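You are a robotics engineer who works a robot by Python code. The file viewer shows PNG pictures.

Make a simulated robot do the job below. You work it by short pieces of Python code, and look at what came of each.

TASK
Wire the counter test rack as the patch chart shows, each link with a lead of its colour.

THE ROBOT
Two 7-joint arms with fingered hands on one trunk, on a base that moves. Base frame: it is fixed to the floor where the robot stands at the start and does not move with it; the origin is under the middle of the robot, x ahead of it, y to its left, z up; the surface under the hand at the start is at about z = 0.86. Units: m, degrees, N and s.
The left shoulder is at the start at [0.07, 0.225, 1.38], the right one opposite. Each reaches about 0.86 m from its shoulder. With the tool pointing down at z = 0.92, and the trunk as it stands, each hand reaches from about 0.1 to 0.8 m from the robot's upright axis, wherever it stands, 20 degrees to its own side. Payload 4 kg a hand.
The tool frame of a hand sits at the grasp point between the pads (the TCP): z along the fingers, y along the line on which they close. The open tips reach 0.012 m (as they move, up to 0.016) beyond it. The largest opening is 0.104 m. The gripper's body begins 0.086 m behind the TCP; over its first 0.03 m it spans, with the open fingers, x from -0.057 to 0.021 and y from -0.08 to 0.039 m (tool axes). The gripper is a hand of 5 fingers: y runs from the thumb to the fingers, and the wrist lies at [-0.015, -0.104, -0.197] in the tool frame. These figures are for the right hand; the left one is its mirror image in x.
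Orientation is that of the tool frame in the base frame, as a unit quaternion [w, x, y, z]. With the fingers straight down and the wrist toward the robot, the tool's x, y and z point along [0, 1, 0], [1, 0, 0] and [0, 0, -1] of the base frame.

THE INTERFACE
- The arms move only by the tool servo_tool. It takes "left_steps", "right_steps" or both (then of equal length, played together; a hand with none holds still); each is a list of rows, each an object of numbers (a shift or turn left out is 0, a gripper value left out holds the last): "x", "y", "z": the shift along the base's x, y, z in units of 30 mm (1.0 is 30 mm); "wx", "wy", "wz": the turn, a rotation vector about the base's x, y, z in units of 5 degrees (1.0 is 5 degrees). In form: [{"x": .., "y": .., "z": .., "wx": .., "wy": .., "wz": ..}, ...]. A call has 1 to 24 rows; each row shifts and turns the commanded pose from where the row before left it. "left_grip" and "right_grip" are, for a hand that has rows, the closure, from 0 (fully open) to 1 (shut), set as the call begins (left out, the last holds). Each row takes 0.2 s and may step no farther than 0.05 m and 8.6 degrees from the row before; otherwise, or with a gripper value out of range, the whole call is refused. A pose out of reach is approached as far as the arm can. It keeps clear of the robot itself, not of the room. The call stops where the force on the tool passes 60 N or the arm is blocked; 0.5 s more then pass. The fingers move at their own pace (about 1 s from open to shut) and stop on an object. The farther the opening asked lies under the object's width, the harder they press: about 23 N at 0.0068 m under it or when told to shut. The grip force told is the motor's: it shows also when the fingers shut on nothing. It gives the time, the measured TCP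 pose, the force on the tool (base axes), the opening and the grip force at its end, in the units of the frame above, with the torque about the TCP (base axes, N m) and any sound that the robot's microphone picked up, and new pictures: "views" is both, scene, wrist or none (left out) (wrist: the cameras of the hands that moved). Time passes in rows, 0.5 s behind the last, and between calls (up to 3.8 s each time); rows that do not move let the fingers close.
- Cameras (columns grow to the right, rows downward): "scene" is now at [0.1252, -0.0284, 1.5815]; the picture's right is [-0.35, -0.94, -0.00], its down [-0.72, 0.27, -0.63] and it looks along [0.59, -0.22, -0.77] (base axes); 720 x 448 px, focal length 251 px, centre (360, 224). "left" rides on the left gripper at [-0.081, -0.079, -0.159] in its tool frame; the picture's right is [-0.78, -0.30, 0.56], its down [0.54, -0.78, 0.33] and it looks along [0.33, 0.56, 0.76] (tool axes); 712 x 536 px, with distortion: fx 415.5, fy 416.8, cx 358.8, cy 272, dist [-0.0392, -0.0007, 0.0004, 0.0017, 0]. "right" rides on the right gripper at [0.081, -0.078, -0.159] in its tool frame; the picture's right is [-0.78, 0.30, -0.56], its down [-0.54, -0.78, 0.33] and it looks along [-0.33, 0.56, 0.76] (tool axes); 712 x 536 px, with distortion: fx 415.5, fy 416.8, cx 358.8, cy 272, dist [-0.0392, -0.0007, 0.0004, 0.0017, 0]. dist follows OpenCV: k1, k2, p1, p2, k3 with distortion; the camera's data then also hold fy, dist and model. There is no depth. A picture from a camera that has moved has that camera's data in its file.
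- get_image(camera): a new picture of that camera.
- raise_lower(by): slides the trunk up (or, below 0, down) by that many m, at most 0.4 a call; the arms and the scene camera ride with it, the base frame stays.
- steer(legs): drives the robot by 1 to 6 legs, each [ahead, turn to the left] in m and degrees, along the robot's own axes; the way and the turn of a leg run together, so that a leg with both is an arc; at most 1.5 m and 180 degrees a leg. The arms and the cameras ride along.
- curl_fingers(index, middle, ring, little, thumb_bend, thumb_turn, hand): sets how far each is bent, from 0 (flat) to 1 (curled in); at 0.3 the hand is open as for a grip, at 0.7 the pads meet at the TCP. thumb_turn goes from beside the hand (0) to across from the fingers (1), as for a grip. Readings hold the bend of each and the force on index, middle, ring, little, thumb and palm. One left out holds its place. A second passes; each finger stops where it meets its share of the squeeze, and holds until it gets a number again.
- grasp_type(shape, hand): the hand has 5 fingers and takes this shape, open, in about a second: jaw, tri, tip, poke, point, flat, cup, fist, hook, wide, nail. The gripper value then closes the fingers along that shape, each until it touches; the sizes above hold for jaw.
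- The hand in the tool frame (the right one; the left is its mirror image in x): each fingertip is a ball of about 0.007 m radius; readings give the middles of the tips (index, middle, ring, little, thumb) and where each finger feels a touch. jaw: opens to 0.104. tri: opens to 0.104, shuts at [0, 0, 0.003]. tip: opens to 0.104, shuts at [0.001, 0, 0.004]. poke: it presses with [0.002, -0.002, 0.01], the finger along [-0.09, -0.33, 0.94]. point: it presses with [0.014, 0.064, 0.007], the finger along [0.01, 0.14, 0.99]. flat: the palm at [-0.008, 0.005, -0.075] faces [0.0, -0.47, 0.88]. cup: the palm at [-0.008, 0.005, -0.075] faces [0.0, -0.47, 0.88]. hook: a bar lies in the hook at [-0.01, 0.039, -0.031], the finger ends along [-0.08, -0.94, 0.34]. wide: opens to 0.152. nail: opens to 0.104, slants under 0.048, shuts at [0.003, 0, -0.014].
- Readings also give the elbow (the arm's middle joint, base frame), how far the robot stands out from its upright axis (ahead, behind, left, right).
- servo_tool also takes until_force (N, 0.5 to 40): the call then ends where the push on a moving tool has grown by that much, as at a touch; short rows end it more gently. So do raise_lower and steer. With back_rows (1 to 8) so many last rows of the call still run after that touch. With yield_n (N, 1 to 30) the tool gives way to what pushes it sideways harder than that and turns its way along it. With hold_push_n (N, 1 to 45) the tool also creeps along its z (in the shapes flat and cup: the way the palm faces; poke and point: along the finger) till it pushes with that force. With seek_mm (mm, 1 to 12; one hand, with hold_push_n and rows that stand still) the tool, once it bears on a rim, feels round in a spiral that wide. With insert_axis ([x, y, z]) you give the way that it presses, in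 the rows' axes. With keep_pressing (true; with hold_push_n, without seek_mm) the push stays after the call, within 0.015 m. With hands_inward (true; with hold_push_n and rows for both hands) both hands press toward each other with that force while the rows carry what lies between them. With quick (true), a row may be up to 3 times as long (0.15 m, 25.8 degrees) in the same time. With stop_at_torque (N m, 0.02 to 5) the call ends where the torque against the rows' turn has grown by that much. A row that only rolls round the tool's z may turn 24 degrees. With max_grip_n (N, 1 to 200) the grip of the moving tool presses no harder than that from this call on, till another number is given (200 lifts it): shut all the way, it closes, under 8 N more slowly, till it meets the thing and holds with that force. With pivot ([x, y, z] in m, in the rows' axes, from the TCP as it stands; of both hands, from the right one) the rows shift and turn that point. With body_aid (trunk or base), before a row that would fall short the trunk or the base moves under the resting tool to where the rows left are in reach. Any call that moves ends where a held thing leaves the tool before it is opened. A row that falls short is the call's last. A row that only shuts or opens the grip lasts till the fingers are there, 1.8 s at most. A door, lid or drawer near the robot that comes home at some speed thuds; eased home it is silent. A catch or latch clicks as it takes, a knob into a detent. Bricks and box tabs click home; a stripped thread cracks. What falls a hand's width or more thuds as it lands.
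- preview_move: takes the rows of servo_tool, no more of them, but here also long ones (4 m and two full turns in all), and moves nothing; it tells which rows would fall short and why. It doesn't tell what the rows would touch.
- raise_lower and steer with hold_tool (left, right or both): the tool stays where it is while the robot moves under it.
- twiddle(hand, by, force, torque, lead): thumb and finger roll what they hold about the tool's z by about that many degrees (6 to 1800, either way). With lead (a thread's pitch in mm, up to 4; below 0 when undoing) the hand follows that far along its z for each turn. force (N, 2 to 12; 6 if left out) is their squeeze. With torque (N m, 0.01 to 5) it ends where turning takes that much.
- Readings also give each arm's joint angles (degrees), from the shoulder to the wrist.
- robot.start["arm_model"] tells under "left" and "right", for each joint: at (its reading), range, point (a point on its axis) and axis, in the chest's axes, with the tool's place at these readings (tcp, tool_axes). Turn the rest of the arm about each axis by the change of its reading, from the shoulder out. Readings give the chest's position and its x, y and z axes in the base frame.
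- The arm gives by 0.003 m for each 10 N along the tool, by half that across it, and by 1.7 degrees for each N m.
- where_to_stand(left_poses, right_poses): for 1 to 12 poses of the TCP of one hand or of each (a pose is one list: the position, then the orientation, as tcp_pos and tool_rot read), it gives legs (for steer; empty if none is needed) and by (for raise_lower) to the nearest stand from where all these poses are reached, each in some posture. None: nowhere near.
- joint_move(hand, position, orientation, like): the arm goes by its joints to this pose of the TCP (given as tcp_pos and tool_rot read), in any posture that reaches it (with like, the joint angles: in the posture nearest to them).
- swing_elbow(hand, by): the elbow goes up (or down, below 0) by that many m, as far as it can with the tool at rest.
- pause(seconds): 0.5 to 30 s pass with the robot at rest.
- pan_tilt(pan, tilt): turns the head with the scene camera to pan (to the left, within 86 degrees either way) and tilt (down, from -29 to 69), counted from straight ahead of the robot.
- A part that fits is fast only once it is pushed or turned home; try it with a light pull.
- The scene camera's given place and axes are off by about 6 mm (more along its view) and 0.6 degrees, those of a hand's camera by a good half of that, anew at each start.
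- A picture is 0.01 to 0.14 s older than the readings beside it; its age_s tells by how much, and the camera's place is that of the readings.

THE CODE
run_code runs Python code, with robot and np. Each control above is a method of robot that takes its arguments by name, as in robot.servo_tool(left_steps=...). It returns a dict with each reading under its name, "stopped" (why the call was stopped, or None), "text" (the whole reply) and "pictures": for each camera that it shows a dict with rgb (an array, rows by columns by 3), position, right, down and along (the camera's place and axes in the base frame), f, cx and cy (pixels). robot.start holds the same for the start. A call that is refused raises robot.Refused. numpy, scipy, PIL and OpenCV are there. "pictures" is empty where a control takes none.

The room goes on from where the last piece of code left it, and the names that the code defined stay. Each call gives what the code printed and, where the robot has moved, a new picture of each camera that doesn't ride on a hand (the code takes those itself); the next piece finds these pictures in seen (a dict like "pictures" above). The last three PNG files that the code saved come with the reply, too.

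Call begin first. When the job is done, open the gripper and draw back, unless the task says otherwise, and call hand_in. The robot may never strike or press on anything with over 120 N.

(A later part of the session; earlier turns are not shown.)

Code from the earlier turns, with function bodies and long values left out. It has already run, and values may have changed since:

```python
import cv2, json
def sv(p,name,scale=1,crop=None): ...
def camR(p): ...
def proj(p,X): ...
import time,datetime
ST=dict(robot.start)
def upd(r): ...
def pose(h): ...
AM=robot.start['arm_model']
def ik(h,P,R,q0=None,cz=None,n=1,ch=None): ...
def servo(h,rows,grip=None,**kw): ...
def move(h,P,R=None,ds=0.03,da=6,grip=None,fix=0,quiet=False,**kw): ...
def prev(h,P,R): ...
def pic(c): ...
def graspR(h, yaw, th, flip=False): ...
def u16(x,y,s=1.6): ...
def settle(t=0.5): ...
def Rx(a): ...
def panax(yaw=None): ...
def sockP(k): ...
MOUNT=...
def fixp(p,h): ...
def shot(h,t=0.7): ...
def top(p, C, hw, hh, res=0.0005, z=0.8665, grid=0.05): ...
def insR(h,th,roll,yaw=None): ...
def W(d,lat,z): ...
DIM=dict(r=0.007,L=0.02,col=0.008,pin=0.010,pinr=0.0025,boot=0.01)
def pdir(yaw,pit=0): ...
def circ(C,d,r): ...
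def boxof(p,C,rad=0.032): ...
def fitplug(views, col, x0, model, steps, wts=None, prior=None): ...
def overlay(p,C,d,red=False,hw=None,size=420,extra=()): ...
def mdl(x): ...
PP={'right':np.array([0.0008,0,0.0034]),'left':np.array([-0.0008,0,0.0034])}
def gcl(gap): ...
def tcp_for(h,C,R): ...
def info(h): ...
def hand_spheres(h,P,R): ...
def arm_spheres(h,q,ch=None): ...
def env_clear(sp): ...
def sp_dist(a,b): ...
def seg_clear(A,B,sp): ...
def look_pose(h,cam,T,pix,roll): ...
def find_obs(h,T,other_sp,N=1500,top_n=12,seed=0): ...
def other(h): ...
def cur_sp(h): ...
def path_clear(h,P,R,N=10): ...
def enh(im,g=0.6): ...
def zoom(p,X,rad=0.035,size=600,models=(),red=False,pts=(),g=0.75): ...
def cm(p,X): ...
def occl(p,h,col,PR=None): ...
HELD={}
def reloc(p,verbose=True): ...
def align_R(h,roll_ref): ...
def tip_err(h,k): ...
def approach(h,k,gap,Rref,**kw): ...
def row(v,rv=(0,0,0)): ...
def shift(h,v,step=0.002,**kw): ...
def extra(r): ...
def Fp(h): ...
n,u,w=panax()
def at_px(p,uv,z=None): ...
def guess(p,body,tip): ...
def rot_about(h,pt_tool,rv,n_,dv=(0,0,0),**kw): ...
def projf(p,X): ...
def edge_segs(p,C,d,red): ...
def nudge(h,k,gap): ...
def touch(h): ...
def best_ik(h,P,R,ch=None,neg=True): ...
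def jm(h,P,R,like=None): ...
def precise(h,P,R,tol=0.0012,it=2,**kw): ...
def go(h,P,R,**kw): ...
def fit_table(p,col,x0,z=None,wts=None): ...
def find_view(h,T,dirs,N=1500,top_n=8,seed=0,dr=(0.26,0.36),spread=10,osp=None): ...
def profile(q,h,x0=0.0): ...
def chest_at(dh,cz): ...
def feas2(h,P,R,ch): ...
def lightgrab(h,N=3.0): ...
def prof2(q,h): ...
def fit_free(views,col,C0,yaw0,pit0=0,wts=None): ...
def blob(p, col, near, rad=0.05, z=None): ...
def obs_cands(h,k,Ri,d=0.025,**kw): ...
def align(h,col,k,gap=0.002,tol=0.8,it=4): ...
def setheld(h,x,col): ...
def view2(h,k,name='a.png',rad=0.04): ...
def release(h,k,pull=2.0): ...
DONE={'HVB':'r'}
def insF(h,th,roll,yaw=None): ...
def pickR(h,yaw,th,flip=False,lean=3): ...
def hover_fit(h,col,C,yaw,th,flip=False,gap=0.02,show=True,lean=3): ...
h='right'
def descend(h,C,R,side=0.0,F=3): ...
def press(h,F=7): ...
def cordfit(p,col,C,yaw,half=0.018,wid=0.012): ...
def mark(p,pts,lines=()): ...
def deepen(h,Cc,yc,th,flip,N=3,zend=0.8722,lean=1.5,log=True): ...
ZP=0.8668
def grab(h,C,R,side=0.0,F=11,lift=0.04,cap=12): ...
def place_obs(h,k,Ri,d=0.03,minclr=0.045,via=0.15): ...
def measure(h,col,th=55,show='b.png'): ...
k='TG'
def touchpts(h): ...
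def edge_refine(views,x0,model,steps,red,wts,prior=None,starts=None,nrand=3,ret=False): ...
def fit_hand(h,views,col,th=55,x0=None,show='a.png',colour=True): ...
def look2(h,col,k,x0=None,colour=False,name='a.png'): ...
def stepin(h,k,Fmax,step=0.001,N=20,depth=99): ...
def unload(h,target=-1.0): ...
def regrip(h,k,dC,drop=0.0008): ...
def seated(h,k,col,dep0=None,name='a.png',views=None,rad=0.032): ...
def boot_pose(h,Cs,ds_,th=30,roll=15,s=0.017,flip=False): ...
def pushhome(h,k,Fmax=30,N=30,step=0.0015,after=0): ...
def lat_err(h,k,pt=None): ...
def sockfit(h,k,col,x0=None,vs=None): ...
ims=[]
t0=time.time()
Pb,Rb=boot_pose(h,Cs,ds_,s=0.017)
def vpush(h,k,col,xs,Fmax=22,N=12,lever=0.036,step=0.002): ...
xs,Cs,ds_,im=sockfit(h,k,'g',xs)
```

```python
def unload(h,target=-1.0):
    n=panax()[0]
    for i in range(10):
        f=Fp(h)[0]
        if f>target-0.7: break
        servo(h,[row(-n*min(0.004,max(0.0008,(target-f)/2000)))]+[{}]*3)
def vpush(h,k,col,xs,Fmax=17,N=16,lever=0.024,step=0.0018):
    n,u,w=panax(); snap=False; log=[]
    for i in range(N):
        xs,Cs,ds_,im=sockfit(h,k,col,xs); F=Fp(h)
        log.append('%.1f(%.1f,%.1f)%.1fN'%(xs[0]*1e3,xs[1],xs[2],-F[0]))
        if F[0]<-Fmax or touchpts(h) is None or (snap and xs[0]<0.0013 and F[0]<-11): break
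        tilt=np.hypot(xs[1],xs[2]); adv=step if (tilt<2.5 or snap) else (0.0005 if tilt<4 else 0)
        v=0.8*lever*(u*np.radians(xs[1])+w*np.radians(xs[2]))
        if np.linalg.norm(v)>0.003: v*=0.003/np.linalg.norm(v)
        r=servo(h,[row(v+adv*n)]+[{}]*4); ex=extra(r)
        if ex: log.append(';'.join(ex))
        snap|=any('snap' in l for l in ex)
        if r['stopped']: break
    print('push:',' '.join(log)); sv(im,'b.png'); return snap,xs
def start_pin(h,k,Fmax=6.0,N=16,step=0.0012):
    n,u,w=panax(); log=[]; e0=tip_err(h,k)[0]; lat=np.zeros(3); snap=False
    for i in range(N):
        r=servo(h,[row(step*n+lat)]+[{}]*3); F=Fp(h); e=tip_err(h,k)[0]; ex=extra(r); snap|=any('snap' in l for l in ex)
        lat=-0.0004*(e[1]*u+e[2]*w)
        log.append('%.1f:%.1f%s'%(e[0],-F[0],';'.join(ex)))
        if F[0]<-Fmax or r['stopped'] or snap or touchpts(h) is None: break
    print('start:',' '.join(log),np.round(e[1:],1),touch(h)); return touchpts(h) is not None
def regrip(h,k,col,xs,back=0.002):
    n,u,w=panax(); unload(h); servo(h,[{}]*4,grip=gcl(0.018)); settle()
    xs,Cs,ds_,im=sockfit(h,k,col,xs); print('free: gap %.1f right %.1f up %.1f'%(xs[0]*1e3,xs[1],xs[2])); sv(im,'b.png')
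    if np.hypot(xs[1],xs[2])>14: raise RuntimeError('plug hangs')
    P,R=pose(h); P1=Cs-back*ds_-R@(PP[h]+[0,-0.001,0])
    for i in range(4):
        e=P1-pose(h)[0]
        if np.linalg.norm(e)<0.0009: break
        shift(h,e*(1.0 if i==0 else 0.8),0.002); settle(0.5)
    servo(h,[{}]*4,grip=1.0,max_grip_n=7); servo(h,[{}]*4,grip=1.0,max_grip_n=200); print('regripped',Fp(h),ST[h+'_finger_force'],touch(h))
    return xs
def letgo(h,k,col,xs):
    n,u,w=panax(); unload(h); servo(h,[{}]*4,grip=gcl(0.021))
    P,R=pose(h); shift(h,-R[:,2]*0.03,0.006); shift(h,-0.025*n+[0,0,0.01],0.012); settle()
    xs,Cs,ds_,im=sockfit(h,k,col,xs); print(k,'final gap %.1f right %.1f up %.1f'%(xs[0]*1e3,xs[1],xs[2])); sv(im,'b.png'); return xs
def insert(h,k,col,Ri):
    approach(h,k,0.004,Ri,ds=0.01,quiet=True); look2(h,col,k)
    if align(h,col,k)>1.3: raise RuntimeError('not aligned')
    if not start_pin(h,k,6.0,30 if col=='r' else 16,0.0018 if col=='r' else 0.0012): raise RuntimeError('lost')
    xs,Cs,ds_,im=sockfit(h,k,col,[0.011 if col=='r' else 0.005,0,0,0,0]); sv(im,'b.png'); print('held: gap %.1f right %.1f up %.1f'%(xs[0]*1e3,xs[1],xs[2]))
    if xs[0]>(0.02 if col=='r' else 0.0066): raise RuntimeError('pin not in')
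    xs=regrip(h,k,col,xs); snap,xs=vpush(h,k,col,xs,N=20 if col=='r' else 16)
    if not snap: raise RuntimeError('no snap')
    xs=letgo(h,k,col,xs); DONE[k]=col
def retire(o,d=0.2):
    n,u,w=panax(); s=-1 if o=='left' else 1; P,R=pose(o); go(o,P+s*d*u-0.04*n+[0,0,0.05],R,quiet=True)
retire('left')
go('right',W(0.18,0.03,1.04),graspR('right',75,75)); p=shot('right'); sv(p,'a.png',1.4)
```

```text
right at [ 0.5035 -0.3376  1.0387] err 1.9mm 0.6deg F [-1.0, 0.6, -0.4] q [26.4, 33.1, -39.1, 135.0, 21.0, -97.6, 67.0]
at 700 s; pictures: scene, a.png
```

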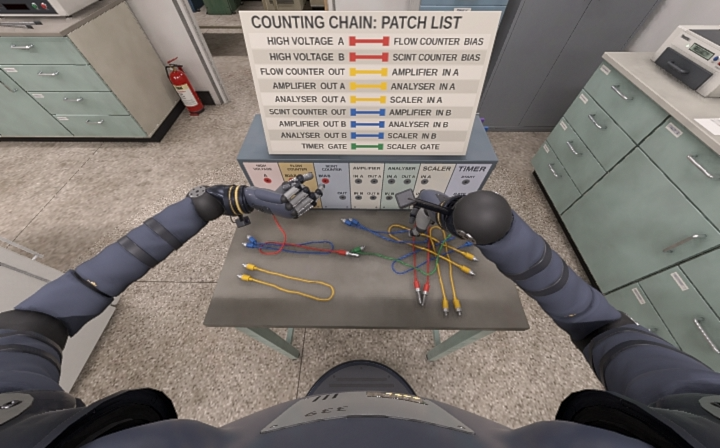

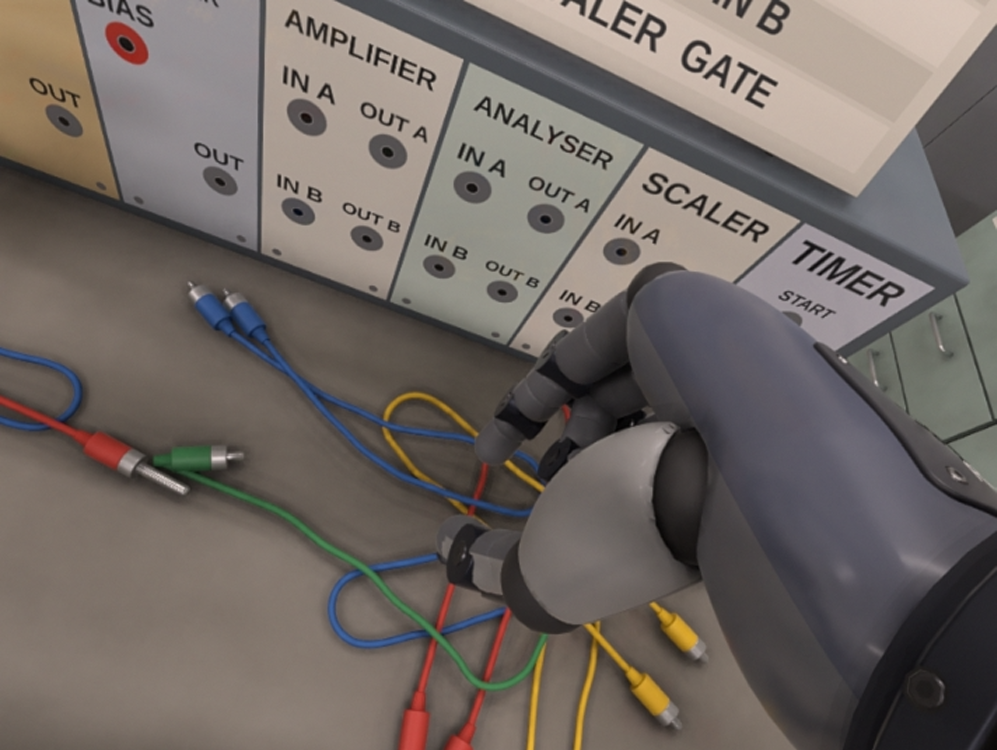

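```python
C,yaw,_=fit_table(p,'g',guess(p,u16(190,459,1.4),u16(243,455,1.4))); print(C,yaw)
def topv(p,C,hw=0.06,res=0.00025,pts=()):
    im=top(p,C,hw,hw,res,ZP,0.02)
    for X in pts: cv2.circle(im,(int((C[1]+hw-X[1])/res),int((C[0]+hw-X[0])/res)),int(0.007/res),(255,0,255),1)
    return im
def fingers(C,yaw,g=0.0165): s=np.cross([0,0,1.],pdir(yaw)); return [C+s*g,C-s*g]
sv(topv(p,C,pts=fingers(C,yaw)),'a.png',1.3)
print(best_ik('right',C,pickR('right',yaw,47,True,1)))
```

```text
[ 0.5516 -0.2206  0.8668] -75.05082867172322
(np.float64(19.81010613750671), array([ 21.5114,  -3.1899, -64.    ,  84.0878, -35.2473, -89.8996,  24.0351]))
at 700 s; pictures: a.png
```

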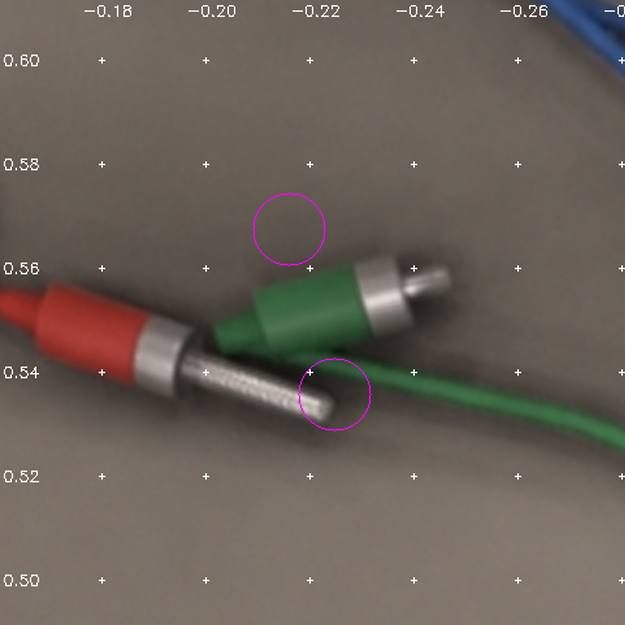

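```python
h='right'; R=graspR(h,-5,80,True)
go(h,(0.53,-0.262,0.95),R,grip=gcl(0.003),max_grip_n=5)
def tipxy(h,R,x,y,z=0.8725): return tcp_for(h,[x,y,z],R)
precise(h,tipxy(h,R,0.5445,-0.254,0.885),R)
r=shift(h,[0,0,-0.012],0.002,until_force=3); settle(); print(pose(h)[0],ST[h+'_mean force'],touch(h))
for x,y in [(0.565,-0.251),(0.582,-0.238),(0.590,-0.218),(0.590,-0.205)]:
    r=move(h,tipxy(h,R,x,y,0.873),R,ds=0.005,quiet=True,until_force=6)
    if r['stopped']: break
shift(h,[0,0,0.06],0.012); move(h,pose(h)[0]+[-0.04,-0.06,0.03],graspR(h,80,80),quiet=True); p=shot(h); sv(p,'a.png',1.2)
```

```text
right at [ 0.531  -0.2636  0.9512] err 2.2mm 0.3deg F [0.2, -0.1, 0.2] q [45.9, 34.2, -63.2, 105.3, 69.0, -61.4, -38.1]
[ 0.5452 -0.2539  0.8759] [0.02, -0.12, 0.18] None
at 720 s; pictures: scene, a.png
```

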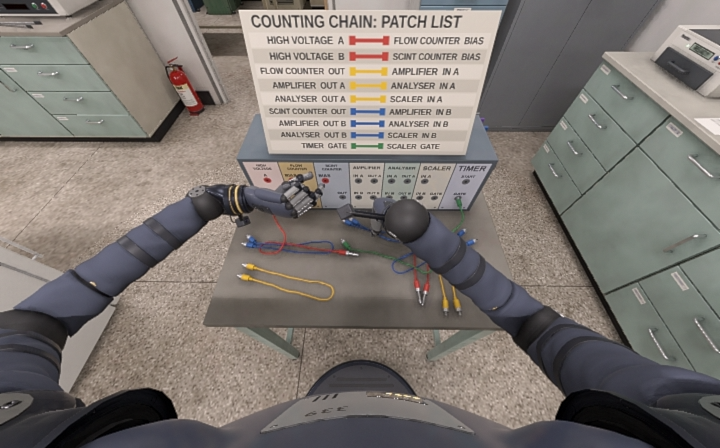

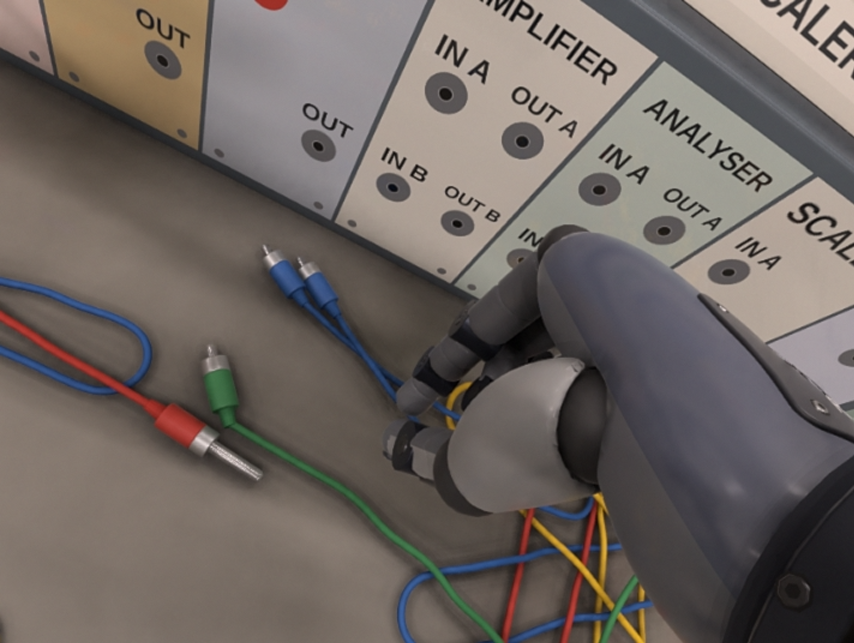

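```python
C,yaw,_=fit_table(p,'g',guess(p,u16(220,390,1.2),u16(210,345,1.2))); print(C,yaw)
LEAN={'right':0.7,'left':1.5}
def pick(h,col,C,yaw,th=55,flip=False,hover=True,gap=0.019,side=0.0):
    R=pickR(h,yaw,th,flip,LEAN[h]); print('clear',path_clear(h,C+[0,0,0.07],R))
    if min(path_clear(h,C+[0,0,0.07],R))<0.012: raise RuntimeError('too close')
    if hover:
        C,yaw,p=hover_fit(h,col,C,yaw,th,flip,gap,show=False,lean=LEAN[h]); im=overlay(p,C,pdir(yaw),red=col=='r',size=400); R=pickR(h,yaw,th,flip,LEAN[h])
    else: go(h,C+[0,0,0.06],R,grip=gcl(gap),max_grip_n=200,quiet=True); im=np.zeros((400,10,3),np.uint8)
    ok=grab(h,C,R,side); p=shot(h); P_,R_=pose(h)
    sv(np.hstack([im,overlay(p,P_+R_@PP[h],pdir(yaw),red=col=='r',size=400)]),'a.png')
    if not ok or touchpts(h) is None: raise RuntimeError('not picked')
retire('left',0.1)
pick(h,'g',C,yaw)
k='ScG'; Ri=insR(h,55,15)
go(h,W(0.16,0.0,0.945),graspR(h,15,55),ds=0.015,da=4,quiet=True)
go(h,W(0.10,0.125,0.94),Ri,ds=0.015,da=4,quiet=True); go(h,W(0.06,0.136,0.93),Ri,ds=0.015,da=4,quiet=True)
t=place_obs(h,k,Ri); measure(h,'g')
```

```text
[ 0.57   -0.1911  0.8668] 30.410246509986347
clear (np.float64(0.057), np.float64(0.065))
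right at [ 0.5304 -0.2153  0.9124] err 2.3mm 0.3deg F [0.5, 0.0, 0.2] q [5.3, 1.8, -51.8, 107.7, -38.6, -87.5, 111.3]
plug [ 0.5704 -0.1908  0.8668] 30.757970693166598
STOP: stopped in row 6 (right hand): the force on the tool changed by as much as was asked; the commanded pose now lies on the row's line, as far along as the tool got
down: off [0.6 0.4 2.8] [-0.44, -0.44, 0.99]  [[-0.0053, 0.0176, 0.0122], -, -, -, [-0.0055, -0.0208, 0.0093]]
press [-1.18, -1.27, 11.11] [ 0.5676 -0.1913  0.8719]  [[-0.0053, 0.0176, 0.0115], -, -, -, [-0.0046, -0.0188, 0.0124]]
closed 0.0091 4.9  [[-0.001, 0.0092, 0.0079], -, -, -, [-0.0003, -0.0103, 0.0063]]
right P [ 0.5676 -0.1921  0.9056] gap 0.0067 grip 5.8 F [-0.12, -0.07, -0.09] T [0.0, -0.02, 0.01] ff [5.6, 0.0, 0.0, 0.1, 5.4, 0.0] tips [0.0006, 0.0114, 0.0038] [0.0007, -0.0123, 0.0035] ['right_touch: [[0.0008, 0.006, 0.0043], -, -, -, [0.0003, -0.0078, 0.0051]]']
obs dist/az/el/roll [ 0.37 12.21  5.79 95.54]
held: C [-0.6 -0.2  4.5] e 1.8 theta 53.5 side -0.9
at 748 s; pictures: scene, a.png, b.png
```

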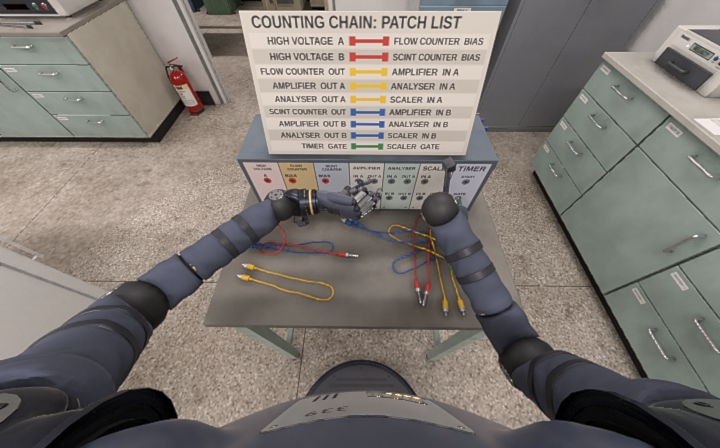

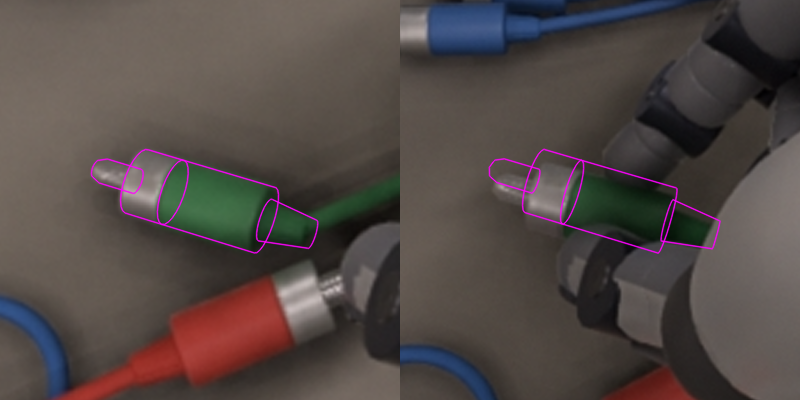

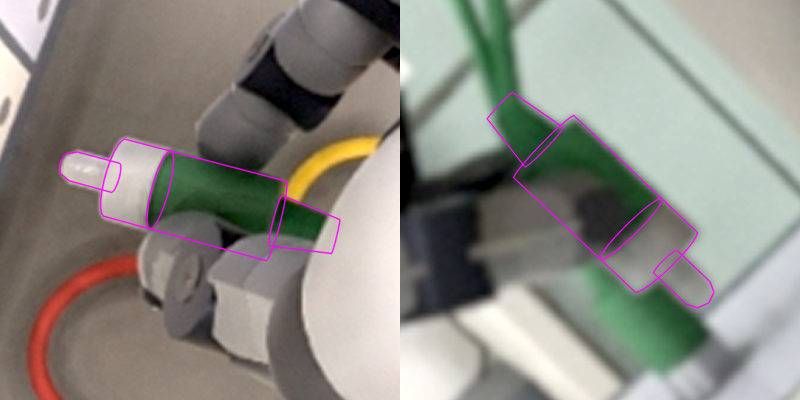

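```python
_occl0=occl
def occl(p,h,col,PR=None):
    w_=_occl0(p,h,col,PR); n,u,w=panax(); m=np.zeros(w_.shape,np.uint8)
    for kk,c in DONE.items():
        S=sockP(kk)
        if (S-p['position'])@p['along']<0.06 or np.linalg.norm(S-pose(h)[0])>0.16: continue
        for X in (np.vstack([circ(S,n,0.0075),circ(S-0.030*n,n,0.0075)]),np.vstack([circ(S-0.03*n,n,0.005),circ(S-0.045*n,n,0.004)])):
            cv2.fillConvexPoly(m,cv2.convexHull(np.round(proj(p,X)).astype(np.int32)),1)
    return w_*(1-m)
def find_obs(h,T,other_sp,N=1500,top_n=12,seed=0,els=(19,30),azs=(5,35)):
    rs=np.random.RandomState(seed); n,u,w=panax(); s=-1 if h=='left' else 1; c=[]
    plugs=[(sockP(kk)-dd*n,0.012) for kk in DONE for dd in (0.02,0.05,0.08)]
    for i in range(N):
        dist=rs.uniform(0.26,0.42); az=np.radians(rs.uniform(*azs)); el=np.radians(rs.uniform(*els))
        cam=T+dist*(np.cos(el)*(np.cos(az)*s*u-np.sin(az)*n)+np.sin(el)*w)
        px=rs.uniform(470,620); pix=(px if h=='left' else 717-px,rs.uniform(150,400)); roll=rs.uniform(-105,105)
        P,R=look_pose(h,cam,T,pix,roll); sp=hand_spheres(h,P,R)
        if env_clear(sp)<0.045 or sp_dist(sp,other_sp)<0.05 or sp_dist(sp,plugs)<0.015: continue
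        if seg_clear(cam,T+(cam-T)*0.15,other_sp[1:])<0.0: continue
        c.append((dist/0.1+np.degrees(el)/30+np.degrees(az)/25+abs(roll)/200,P,R,dist,np.degrees(az),np.degrees(el),roll))
    c.sort(key=lambda t:t[0]); out=[]
    for t in c[:120]:
        e,q=ik(h,t[1],t[2],q0=[30,60,-40,110,0,-40,60])[0]
        rg=np.array(AM[h]['range']); mg=min((q-rg[:,0]).min(),(rg[:,1]-q).min())
        if e<0.1 and mg>6:
            sp=arm_spheres(h,q)
            if env_clear(sp)>0.04 and sp_dist(sp,other_sp)>0.04: out.append(t+(q,))
        if len(out)>=top_n: break
    return out
t=place_obs(h,k,Ri,via=0.05); measure(h,'g',show='c.png')
insert(h,k,'g',Ri)
```

```text
obs dist/az/el/roll [ 0.4  12.47 21.19 77.66]
held: C [-0.8 -0.7  4.1] e 1.6 theta 51.5 side -0.9
held: C [-0.3 -1.7  5.9] e 2.7 theta 58.7 side -3.4
  tip in/right/up mm [-2.6 -1.3  2.4] angle right/up [-0.4  7.3]
held: C [-0.7  0.4  6. ] e 3.0 theta 53.0 side 1.8
  tip in/right/up mm [-1.3  2.1 -3.7] angle right/up [3.1 0.4]
held: C [-0.4 -0.9  4.9] e 1.9 theta 57.7 side -0.1
  tip in/right/up mm [-2.1 -0.4  3.3] angle right/up [2.4 5.4]
held: C [-2.6 -0.4  8.1] e 5.8 theta 50.0 side 0.5
  tip in/right/up mm [-1.8  0.3 -5.4] angle right/up [ 1.  -2.1]
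held: C [-0.1 -0.6  5.7] e 2.3 theta 54.3 side -0.5
  tip in/right/up mm [-2.3 -0.   2.8] angle right/up [1.1 2.4]
Traceback (most recent call last):
  File "code98", line 31, in <module>
    insert(h,k,'g',Ri)
    ~~~~~~^^^^^^^^^^^^
  File "code94", line 46, in insert
    if align(h,col,k)>1.3: raise RuntimeError('not aligned')
                           ^^^^^^^^^^^^^^^^^^^^^^^^^^^^^^^^^
RuntimeError: not aligned
at 761 s; pictures: scene, c.png, a.png
```

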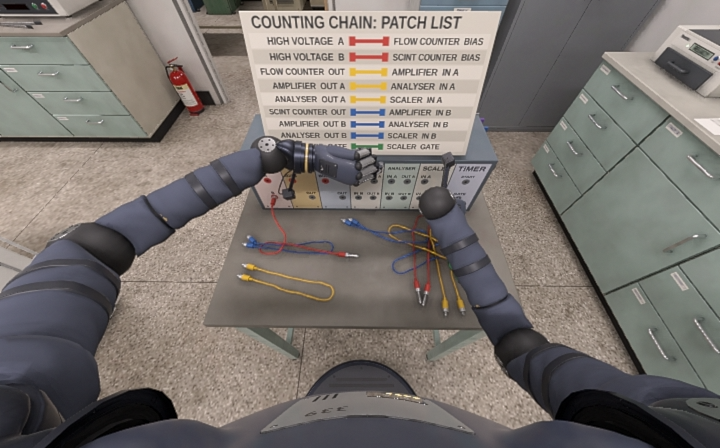

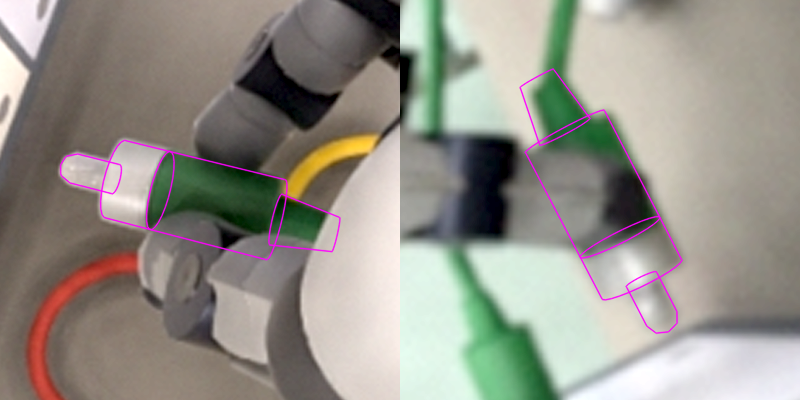

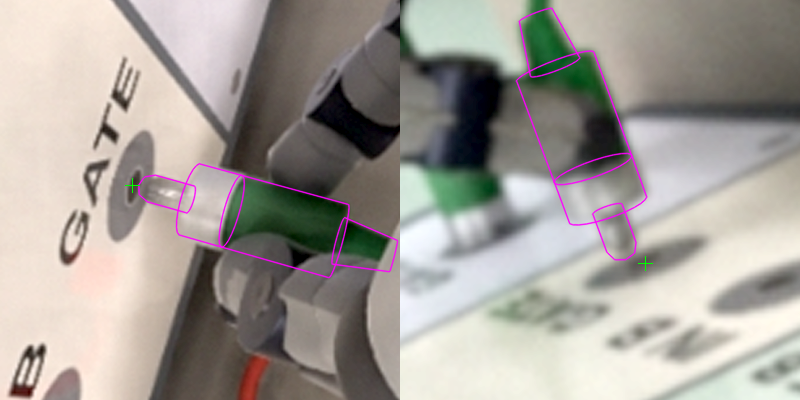

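```python
TOOL={}
def own(h):
    a=reloc(fixp(pic(h),h),False); R=camR(a)@MOUNT[h][1].T; TOOL[h]=(a['position']-R@MOUNT[h][0],R,pose(h)[0].copy()); return a
def tpose(h):
    if h in TOOL and np.linalg.norm(TOOL[h][2]-pose(h)[0])<0.0003: return TOOL[h][:2]
    return pose(h)
def tip_err(h,k):
    P,R=tpose(h); n,u,w=panax(); e=P+R@HELD[h]['tip']-sockP(k); d=R@HELD[h]['d']
    return np.array([e@n,e@u,e@w])*1000,np.degrees([d@u,d@w])
def fit_hand(h,views,col,th=55,x0=None,show='a.png',colour=True):
    P,R=tpose(h); s=1 if h=='right' else -1
    def dvec(a,b): a,b=np.radians([a,b]); return np.array([s*np.sin(a)*np.cos(b),np.sin(b),np.cos(a)*np.cos(b)])
    def dnv(t): return np.sign(t)*np.array([-s*np.cos(np.radians(t)),0,np.sin(np.radians(t))])
    tp=touchpts(h); y0=0 if tp is None else (tp[0][1]+tp[1][1])/2
    if x0 is None: x0=np.r_[PP[h]+0.0025*dnv(th)+[0,y0,0],th,0]
    model=lambda x:(P+R@x[:3],R@dvec(x[3],x[4]),DIM); wts=[occl(p,h,col) for p in views]; st=[1e-3,1e-3,1e-3,3,3]
    x0=np.array(x0,float); starts=[]
    if colour:
        xc,c=fitplug(views,col,x0,model,st,wts=wts,prior=lambda x:np.array([(x[1]-y0)/0.0003,x[4]/0.5,(x[3]-x0[3])/2])); starts=[xc,x0+[0,0,0,5,0],x0+[0,0,0,-5,0]]
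    x=edge_refine(views,x0,model,st,col=='r',wts,prior=lambda x:0.3*((x[1]-y0)/0.0015)**2+0.3*(x[4]/4)**2,starts=starts,nrand=3 if colour else 1)
    setheld(h,x,col); Ct,dt=HELD[h]['C'],HELD[h]['d']; HELD[h]['e']=(Ct-PP[h])@dnv(x[3])*1000
    print('held: C',np.round(Ct*1000,1),'e %.1f'%HELD[h]['e'],'theta %.1f side %.1f'%(x[3],x[4]),'tip',np.round(HELD[h]['tip']*1000,1))
    if show: sv(np.hstack([zoom(p,P+R@(Ct+dt*(0.012 if col=='r' else 0.003)),rad=0.045 if col=='r' else 0.033,size=360,models=[(P+R@Ct,R@dt)],red=col=='r')[0] for p in views]),show)
    return x
def measure(h,col,th=55,show='b.png',N=2):
    xs=[]; n,u,w=panax(); tips=[]
    for i in range(N+2):
        if i: shift(h,(0.008*w if i%2 else -0.008*w)+0.004*n,0.005)
        q=reloc(shot(other(h)),False); a=own(h); xs.append(fit_hand(h,[a,q],col,th=th,show=show)); tips.append(HELD[h]['tip'])
        if i+1>=N:
            D=np.linalg.norm(np.array(tips)[:,None]-np.array(tips)[None],axis=2)+np.eye(len(tips)); j,l=np.unravel_index(np.argmin(D),D.shape)
            if D[j,l]<0.0011: break
    e=HELD[h]['e']; setheld(h,(xs[j]+xs[l])/2,col); HELD[h]['e']=e
def align(h,col,k,gap=0.002,tol=0.6,it=5):
    for i in range(it+1):
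        settle(0.5); a=own(h); e,an=tip_err(h,k)
        if (np.hypot(e[1],e[2])<tol and e[0]>-5) or i==it: break
        nudge(h,k,gap)
    print('aligned after',i,np.round(e,1),np.round(an,1)); b=reloc(fixp(pic(other(h)),other(h)),False)
    P,R=tpose(h); red=col=='r'; T=P+R@HELD[h]['tip']; n=panax()[0]
    sv(np.hstack([zoom(p,T-n*(0.025 if red else 0.012),rad=0.05 if red else 0.033,size=360,models=[(P+R@HELD[h]['C'],R@HELD[h]['d'])],red=red,pts=[sockP(k)])[0] for p in (a,b)]),'a.png')
    return np.hypot(e[1],e[2])
def place_obs(h,k,Ri,d=0.03,via=0.15,els=(4,11),azs=(8,25)):
    o=other(h); n,u,w=panax(); T=sockP(k)-d*n; e,qr=ik(h,T,Ri)[0]; osp=arm_spheres(h,qr)+cur_sp(h)[1:]
    good=find_obs(o,T,osp,N=2500,top_n=15,els=els,azs=azs); s=-1 if o=='left' else 1
    for t in good:
        Pv=t[1]+s*via*u-0.04*n+[0,0,0.04]
        if min(path_clear(o,Pv,t[2]))>0.035 and 'every row' in prev(o,Pv,t[2]):
            print('obs dist/az/el/roll',np.round(t[3:7],2)); go(o,Pv,t[2],quiet=True); go(o,t[1],t[2],quiet=True); return t
    raise RuntimeError('no observer pose')
shift(h,-0.025*n,0.008); t=place_obs(h,k,Ri,via=0.05); measure(h,'g')
approach(h,k,0.004,Ri,ds=0.01,quiet=True); align(h,'g',k)
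```

```text
obs dist/az/el/roll [ 0.33 10.26  4.26 94.97]
held: C [-2.  -1.1  6.6] e 4.3 theta 52.7 side -0.6 tip [20.3 -1.4 23.6]
held: C [-2.  -0.8  6.5] e 4.2 theta 52.8 side -1.5 tip [20.3 -1.5 23.5]
aligned after 1 [-1.7  0.6 -0.1] [-0.1  0.1]
at 773 s; pictures: scene, b.png, a.png
```

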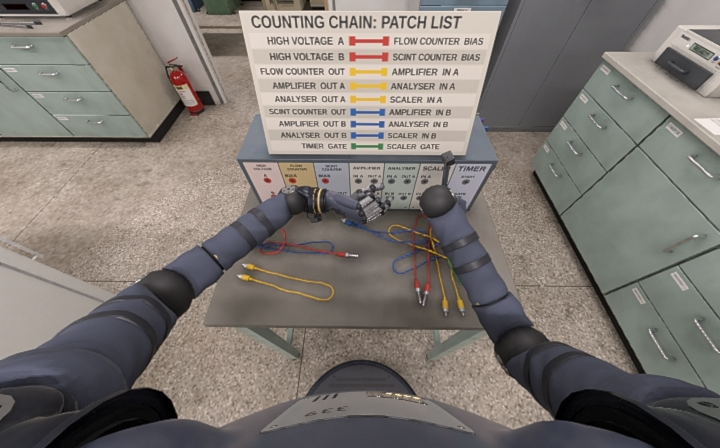

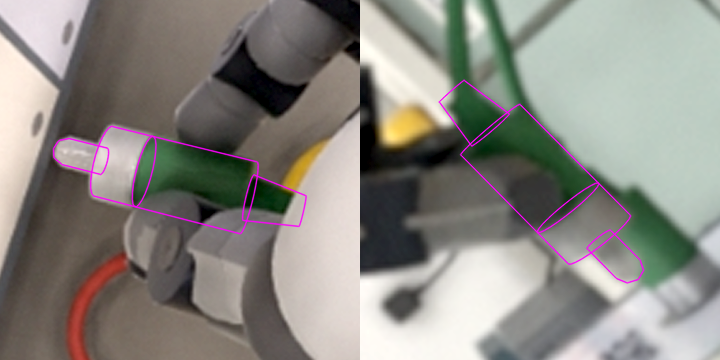

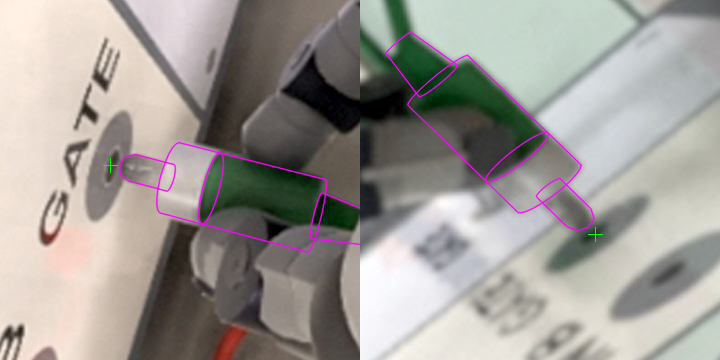

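```python
def start_pin(h,k,Fmax=5.5,N=16,step=0.0012,dmax=5.5):
    n,u,w=panax(); log=[]; lat=np.zeros(3); snap=False
    for i in range(N):
        r=servo(h,[row(step*n+lat)]+[{}]*3); F=Fp(h); own(h); e=tip_err(h,k)[0]; ex=extra(r); snap|=any('snap' in l for l in ex)
        lat=-0.0006*(e[1]*u+e[2]*w)
        log.append('%.1f:%.1f%s'%(e[0],-F[0],';'.join(ex)))
        if F[0]<-Fmax or r['stopped'] or snap or touchpts(h) is None or e[0]>dmax: break
    print('start:',' '.join(log),np.round(e[1:],1),touch(h)); return touchpts(h) is not None
def sockfit(h,k,col,x0=None,held=None):
    n,u,w=panax(); vs=[own(h),reloc(fixp(pic(other(h)),other(h)),False)]; P,R=tpose(h)
    def model(x):
        d=n+u*np.radians(x[1])+w*np.radians(x[2]); d/=np.linalg.norm(d); return sockP(k)+0.002*n+u*x[3]+w*x[4]-d*(0.020+x[0]),d,DIM
    def off(x):
        if held is None: return np.zeros(2)
        C,d,_=model(x); v=P+R@held-C; v=v-(v@d)*d; return np.array([v@u,v@w])/0.001
    wts=[]
    for p in vs:
        w_=occl(p,h,col); m=np.zeros(w_.shape,np.uint8)
        cv2.fillConvexPoly(m,cv2.convexHull(np.round(proj(p,np.vstack([circ(sockP(k)+0.001*n,n,0.0045),circ(sockP(k)+0.03*n,n,0.0045)]))).astype(np.int32)),1); wts.append(w_*(1-m))
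    st=[1e-3,3,3,5e-4,5e-4]; x0=np.array([0.003,0,0,0,0] if x0 is None else x0,float)
    xc,c=fitplug(vs,col,x0,model,st,wts=wts,prior=lambda x:np.r_[x[3]/0.0001,x[4]/0.0001,off(x)*3])
    x=edge_refine(vs,xc,model,st,False,wts,prior=lambda x:0.5*(x[3]**2+x[4]**2)/0.0003**2+0.5*(off(x)**2).sum(),starts=[x0],nrand=1)
    C,d,_=model(x); im=np.hstack([zoom(p,sockP(k)-0.015*n,rad=0.028,size=300,models=[(C,d)])[0] for p in vs])
    return x,C,d,im
def regrip(h,k,col,xs,back=0.002):
    n,u,w=panax(); unload(h); servo(h,[{}]*4,grip=gcl(0.019))
    P,R=pose(h); shift(h,-R[:,2]*0.014,0.005); settle()
    xs,Cs,ds_,im=sockfit(h,k,col,xs); print('free: gap %.1f right %.1f up %.1f'%(xs[0]*1e3,xs[1],xs[2])); sv(im,'c.png')
    if np.hypot(xs[1],xs[2])>20: raise RuntimeError('plug hangs')
    pt=PP[h]+[0,-0.001,0]; T=Cs-back*ds_
    for i in range(5):
        P,R=tpose(h); e=T-(P+R@pt)
        if np.linalg.norm(e)<0.0008: break
        shift(h,e*(1.0 if i==0 else 0.8),0.004); settle(0.5); own(h)
    P,R=tpose(h); hp=R.T@(T-P); hp[1]=pt[1]
    servo(h,[{}]*4,grip=1.0,max_grip_n=7); servo(h,[{}]*4,grip=1.0,max_grip_n=200); print('regripped',Fp(h),ST[h+'_finger_force'],touch(h))
    tp=touchpts(h)
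    if tp is None: raise RuntimeError('lost in regrip')
    hp[1]=(tp[0][1]+tp[1][1])/2; HELD[h]['hp']=hp
    return xs
def vpush(h,k,col,xs,Fmax=17,N=16,lever=0.024,step=0.0018):
    n,u,w=panax(); snap=False; log=[]
    for i in range(N):
        xs,Cs,ds_,im=sockfit(h,k,col,xs,HELD[h].get('hp')); F=Fp(h)
        log.append('%.1f(%.1f,%.1f)%.1fN'%(xs[0]*1e3,xs[1],xs[2],-F[0]))
        if F[0]<-Fmax or touchpts(h) is None or (snap and xs[0]<0.0014 and F[0]<-11): break
        tilt=np.hypot(xs[1],xs[2]); adv=step if (tilt<2.5 or snap) else (0.0007 if tilt<4 else 0)
        v=0.8*(lever-0.004+xs[0])*(u*np.radians(xs[1])+w*np.radians(xs[2]))
        if np.linalg.norm(v)>0.003: v*=0.003/np.linalg.norm(v)
        r=servo(h,[row(v+adv*n)]+[{}]*4); ex=extra(r)
        if ex: log.append(';'.join(ex))
        snap|=any('snap' in l for l in ex)
        if r['stopped']: break
    print('push:',' '.join(log)); sv(im,'b.png'); return snap,xs
def insert2(h,k,col):
    global xs
    red=col=='r'
    if not start_pin(h,k,5.5,30 if red else 16,0.002 if red else 0.0012,18 if red else 5.5): raise RuntimeError('lost')
    xs=[(0.030 if red else 0.010)-tip_err(h,k)[0][0]/1000+0.0008,0,0,0,0]
    if xs[0]>(0.022 if red else 0.0078): raise RuntimeError('pin not in')
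    xs=regrip(h,k,col,xs); snap,xs=vpush(h,k,col,xs,N=24 if red else 18)
    if not snap: raise RuntimeError('no snap')
    xs=letgo(h,k,col,xs); DONE[k]=col
def insert(h,k,col,Ri):
    approach(h,k,0.005,Ri,ds=0.01,quiet=True)
    if align(h,col,k)>1.0: raise RuntimeError('not aligned')
    insert2(h,k,col)
insert2(h,k,'g')
```

```text
start: -0.6:-0.0 0.5:0.8 1.5:1.5 2.5:1.6 3.1:3.3 3.8:2.7 4.4:5.4 5.3:5.4 5.6:6.0 [0.2 0.2]  [[0.0002, 0.0061, 0.0048], -, -, -, [0.0, -0.0064, 0.004]]
free: gap 5.7 right 0.6 up 2.0
regripped [ 0.2 -0.3  0.1] 22.9  [[0.0008, 0.0068, 0.0033], -, -, -, [0.0003, -0.0074, 0.0021]]
push: 5.8(-2.1,2.5)-0.2N 5.8(-1.7,1.5)0.8N 5.8(-0.8,0.6)4.1N 5.4(0.1,0.4)6.6N 5.3(0.6,0.2)7.9N 4.7(1.8,-0.6)10.2N heard: snap 6.8(-0.1,-0.7)9.4N 5.5(-0.1,-0.0)10.1N 5.6(-0.1,0.3)12.8N 5.6(0.6,0.5)15.1N 5.8(-0.8,0.7)17.4N
ScG final gap 0.4 right -0.5 up -1.4
at 814 s; pictures: scene, c.png, b.png
```

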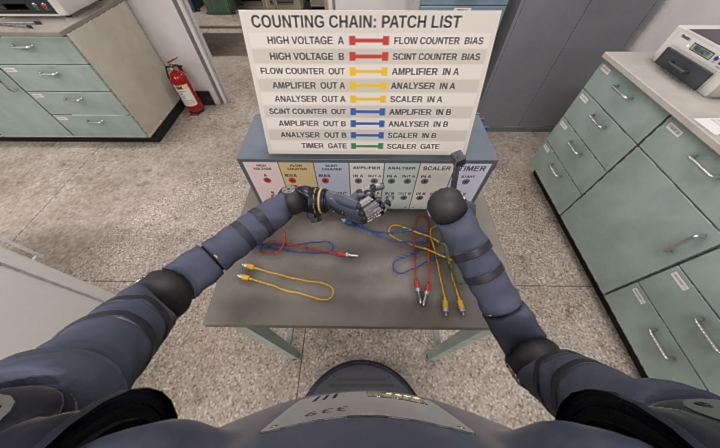

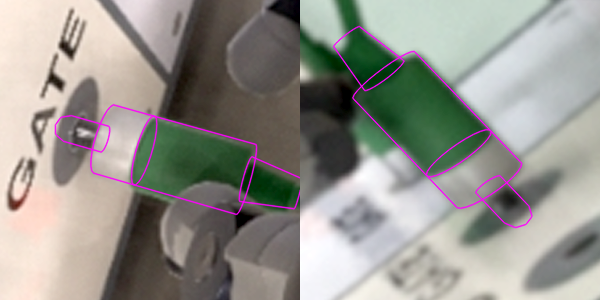

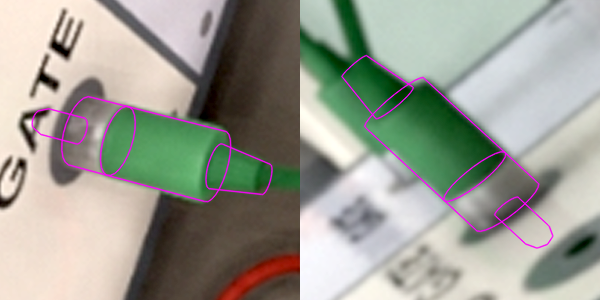

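```python
def vpush(h,k,col,xs,Fmax=17,N=16,lever=0.024,step=0.0018):
    n,u,w=panax(); snap=False; log=[]
    for i in range(N):
        if snap: xs=np.array([0.001,0,0,0,0])
        xs,Cs,ds_,im=sockfit(h,k,col,xs,HELD[h].get('hp')); F=Fp(h)
        log.append('%.1f(%.1f,%.1f)%.1fN'%(xs[0]*1e3,xs[1],xs[2],-F[0]))
        if F[0]<-Fmax or touchpts(h) is None or (snap and F[0]<-13): break
        tilt=np.hypot(xs[1],xs[2]); adv=step if (tilt<2.5 or snap) else (0.0007 if tilt<4 else 0)
        v=0.8*(lever-0.004+xs[0])*(u*np.radians(xs[1])+w*np.radians(xs[2]))
        if np.linalg.norm(v)>0.003: v*=0.003/np.linalg.norm(v)
        r=servo(h,[row(v+adv*n)]+[{}]*4); ex=extra(r)
        if ex: log.append(';'.join(ex))
        snap|=any('snap' in l for l in ex)
        if r['stopped']: break
    print('push:',' '.join(log)); sv(im,'b.png'); return snap,(np.array([0.001,0,0,0,0]) if snap else xs)
retire('left',0.15)
go('right',W(0.17,0.17,1.03),graspR('right',20,60),quiet=True)
go('right',W(0.22,0.31,1.03),graspR('right',80,80),quiet=True); p=shot('right'); sv(p,'a.png',1.4)
```

```text
at 821 s; pictures: scene, a.png
```

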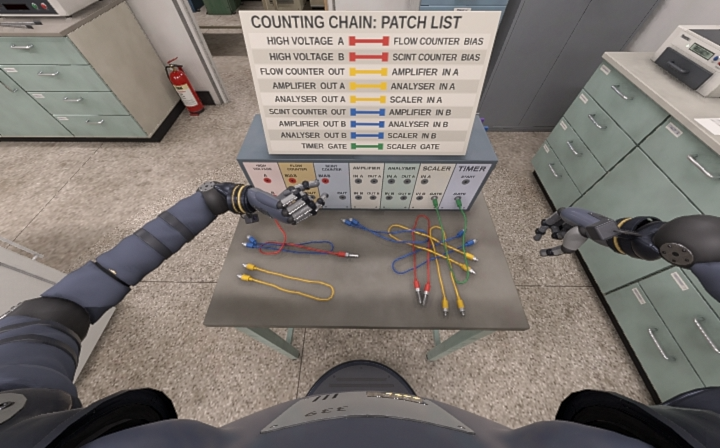

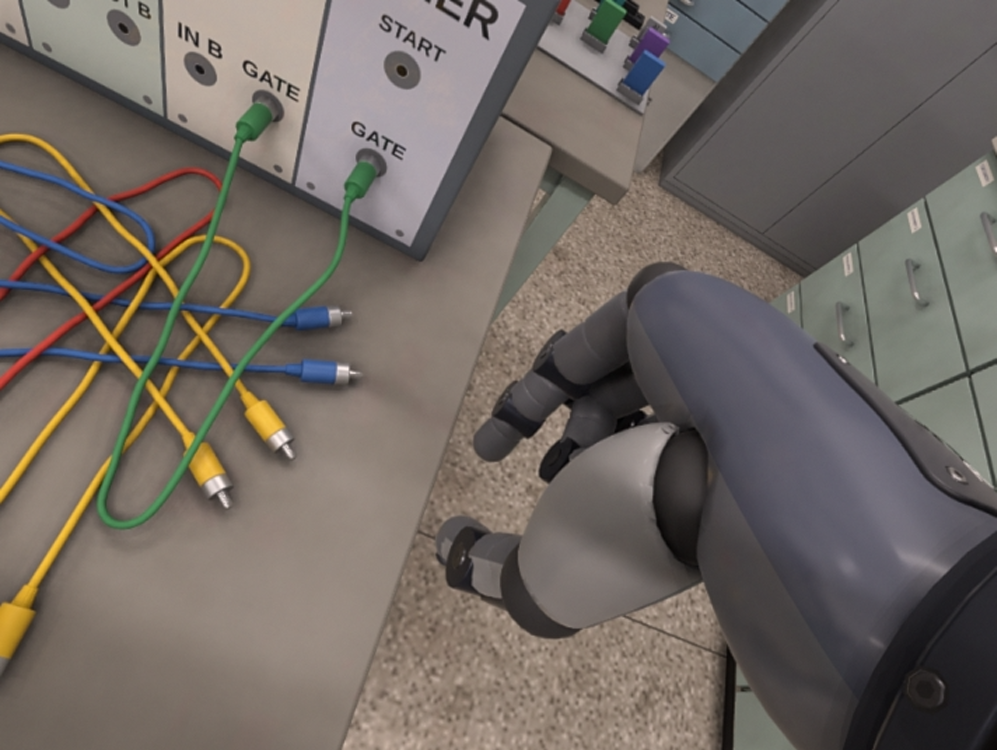

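```python
h='right'
C,yaw,_=fit_table(p,'b',guess(p,u16(313,318,1.4),u16(351,315,1.4))); print(C,yaw)
C2,yaw2,_=fit_table(p,'b',guess(p,u16(319,371,1.4),u16(360,375,1.4))); print(C2,yaw2)
print(best_ik(h,C,pickR(h,yaw,50,True,0)))
sv(top(p,(0.52,-0.49),0.13,0.13,0.0004,ZP),'c.png')
go(h,(C[0]-0.01,C[1]-0.01,0.99),graspR(h,yaw,70,True),quiet=True)
LEAN['right']=0.5
pick(h,'b',C,yaw,50,True,hover=False)
```

```text
[ 0.5696 -0.5337  0.8668] -60.410152521122534
[ 0.5345 -0.5492  0.8668] -74.19308018096581
(np.float64(39.11646911991794), array([  6.6901,  39.6263, -31.9439, 104.8835,  -2.3584, -49.762 ,  -1.3473]))
clear (np.float64(0.047), np.float64(0.284))
Traceback (most recent call last):
  File "code102", line 8, in <module>
    pick(h,'b',C,yaw,50,True,hover=False)
    ~~~~^^^^^^^^^^^^^^^^^^^^^^^^^^^^^^^^^
  File "code97", line 8, in pick
    else: go(h,C+[0,0,0.06],R,grip=gcl(gap),max_grip_n=200,quiet=True); im=np.zeros((400,10,3),np.uint8)
          ~~^^^^^^^^^^^^^^^^^^^^^^^^^^^^^^^^^^^^^^^^^^^^^^^^^^^^^^^^^^
  File "code45", line 3, in go
    if 'every row is in reach' not in t: raise RuntimeError('NOT IN REACH '+t.split('\n')[0])
                                         ^^^^^^^^^^^^^^^^^^^^^^^^^^^^^^^^^^^^^^^^^^^^^^^^^^^^
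RuntimeError: NOT IN REACH right hand would fall short: row 6, 7, 8 (row 6: joint 1, 2 at its end (1 is at the shoulder); short by 0.006 m and 2.0 degrees; another posture of the arm reaches the last pose; with body_aid the robot looks for a place from which the rows are in reach)
at 823 s; pictures: scene, c.png
```

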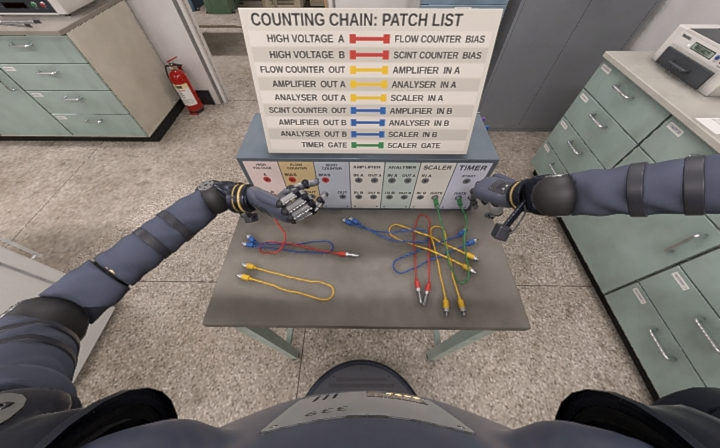

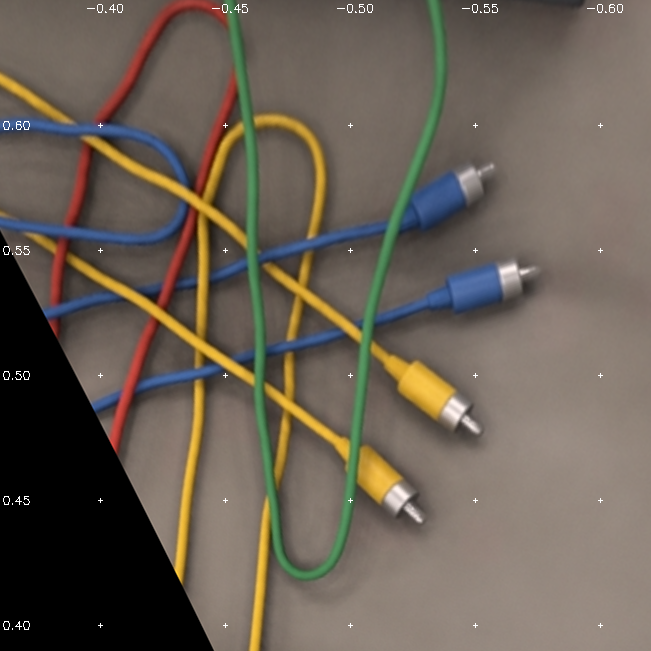

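```python
print(ST['right_joint angles'],ST['right_elbow'])
def elbow(h,z=1.1):
    dz=z-ST[h+'_elbow'][2]
    if abs(dz)>0.02:
        r=upd(robot.swing_elbow(hand=h,by=float(dz))); print('elbow',r['stopped'],ST[h+'_elbow'],ST[h+'_joint angles'])
elbow(h,1.1)
print(prev(h,C+[0,0,0.0],pickR(h,yaw,50,True,0)).split('\n')[0])
```

```text
[-60.3, 124.5, 25.6, 115.5, 26.4, -27.4, 59.4] [0.2612, -0.6923, 1.3896]
elbow None [0.2473, -0.7087, 1.3644] [-66.4, 119.6, 34.3, 115.3, 31.9, -30.4, 49.0]
right hand would fall short: row 4, 5, 6, 7, 8 (row 4: joint 1, 2 at its end (1 is at the shoulder); short by 0.009 m and 1.0 degrees; another posture of the arm reaches the last pose; with body_aid the robot looks for a place from which the rows are in reach)
at 824 s; pictures: scene
```

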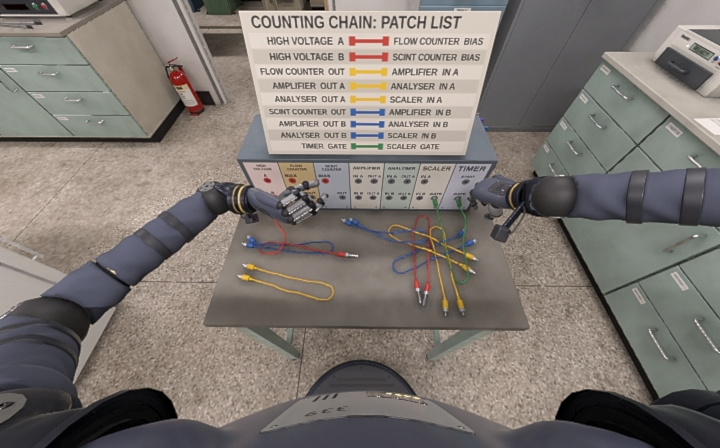

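```python
Rr=graspR(h,-60,60,True); Pr=W(0.19,0.25,1.06)
move(h,Pr,Rr)
jm(h,Pr,Rr,like=[5,45,-20,120,10,-60,0])
pick(h,'b',C,yaw,50,True,hover=False)
```

```text
right at [ 0.4615 -0.5549  1.0596] err 2.1mm 0.2deg F [-0.1, -0.3, 0.2] q [-29.9, 95.5, 9.3, 140.6, 30.2, -50.4, 30.4]
right jm None [ 0.4641 -0.555   1.0604] [-8.8, 68.9, 0.3, 139.8, 37.5, -66.4, 3.1]
clear (np.float64(0.047), np.float64(0.284))
STOP: stopped in row 7 (right hand): the force on the tool changed by as much as was asked; the commanded pose now lies on the row's line, as far along as the tool got
down: off [1.4 0.6 2.2] [-0.49, -0.2, 1.72]  [[0.0034, 0.0178, 0.0124], -, -, -, -]
press [-0.1, 0.06, 10.63] [ 0.57   -0.5307  0.8712]  [[0.0024, 0.0132, 0.0121], -, -, -, [0.0013, -0.0158, 0.0112]]
closed 0.0137 4.8  [[0.0031, 0.0123, 0.0098], -, -, -, [0.0001, -0.0066, 0.0028]]
right P [ 0.5675 -0.5314  0.9052] gap 0.0119 grip 5.2 F [-0.22, -0.05, 0.04] T [0.0, 0.03, 0.01] ff [4.5, 0.0, 0.0, 0.0, 4.4, 0.1] tips [0.0011, 0.0117, 0.0043] [0.0006, -0.0119, 0.0026] ['right_touch: [[0.0026, 0.0072, 0.0035], -, -, -, [0.0001, -0.0057, 0.0042]]']
at 846 s; pictures: scene, a.png
```

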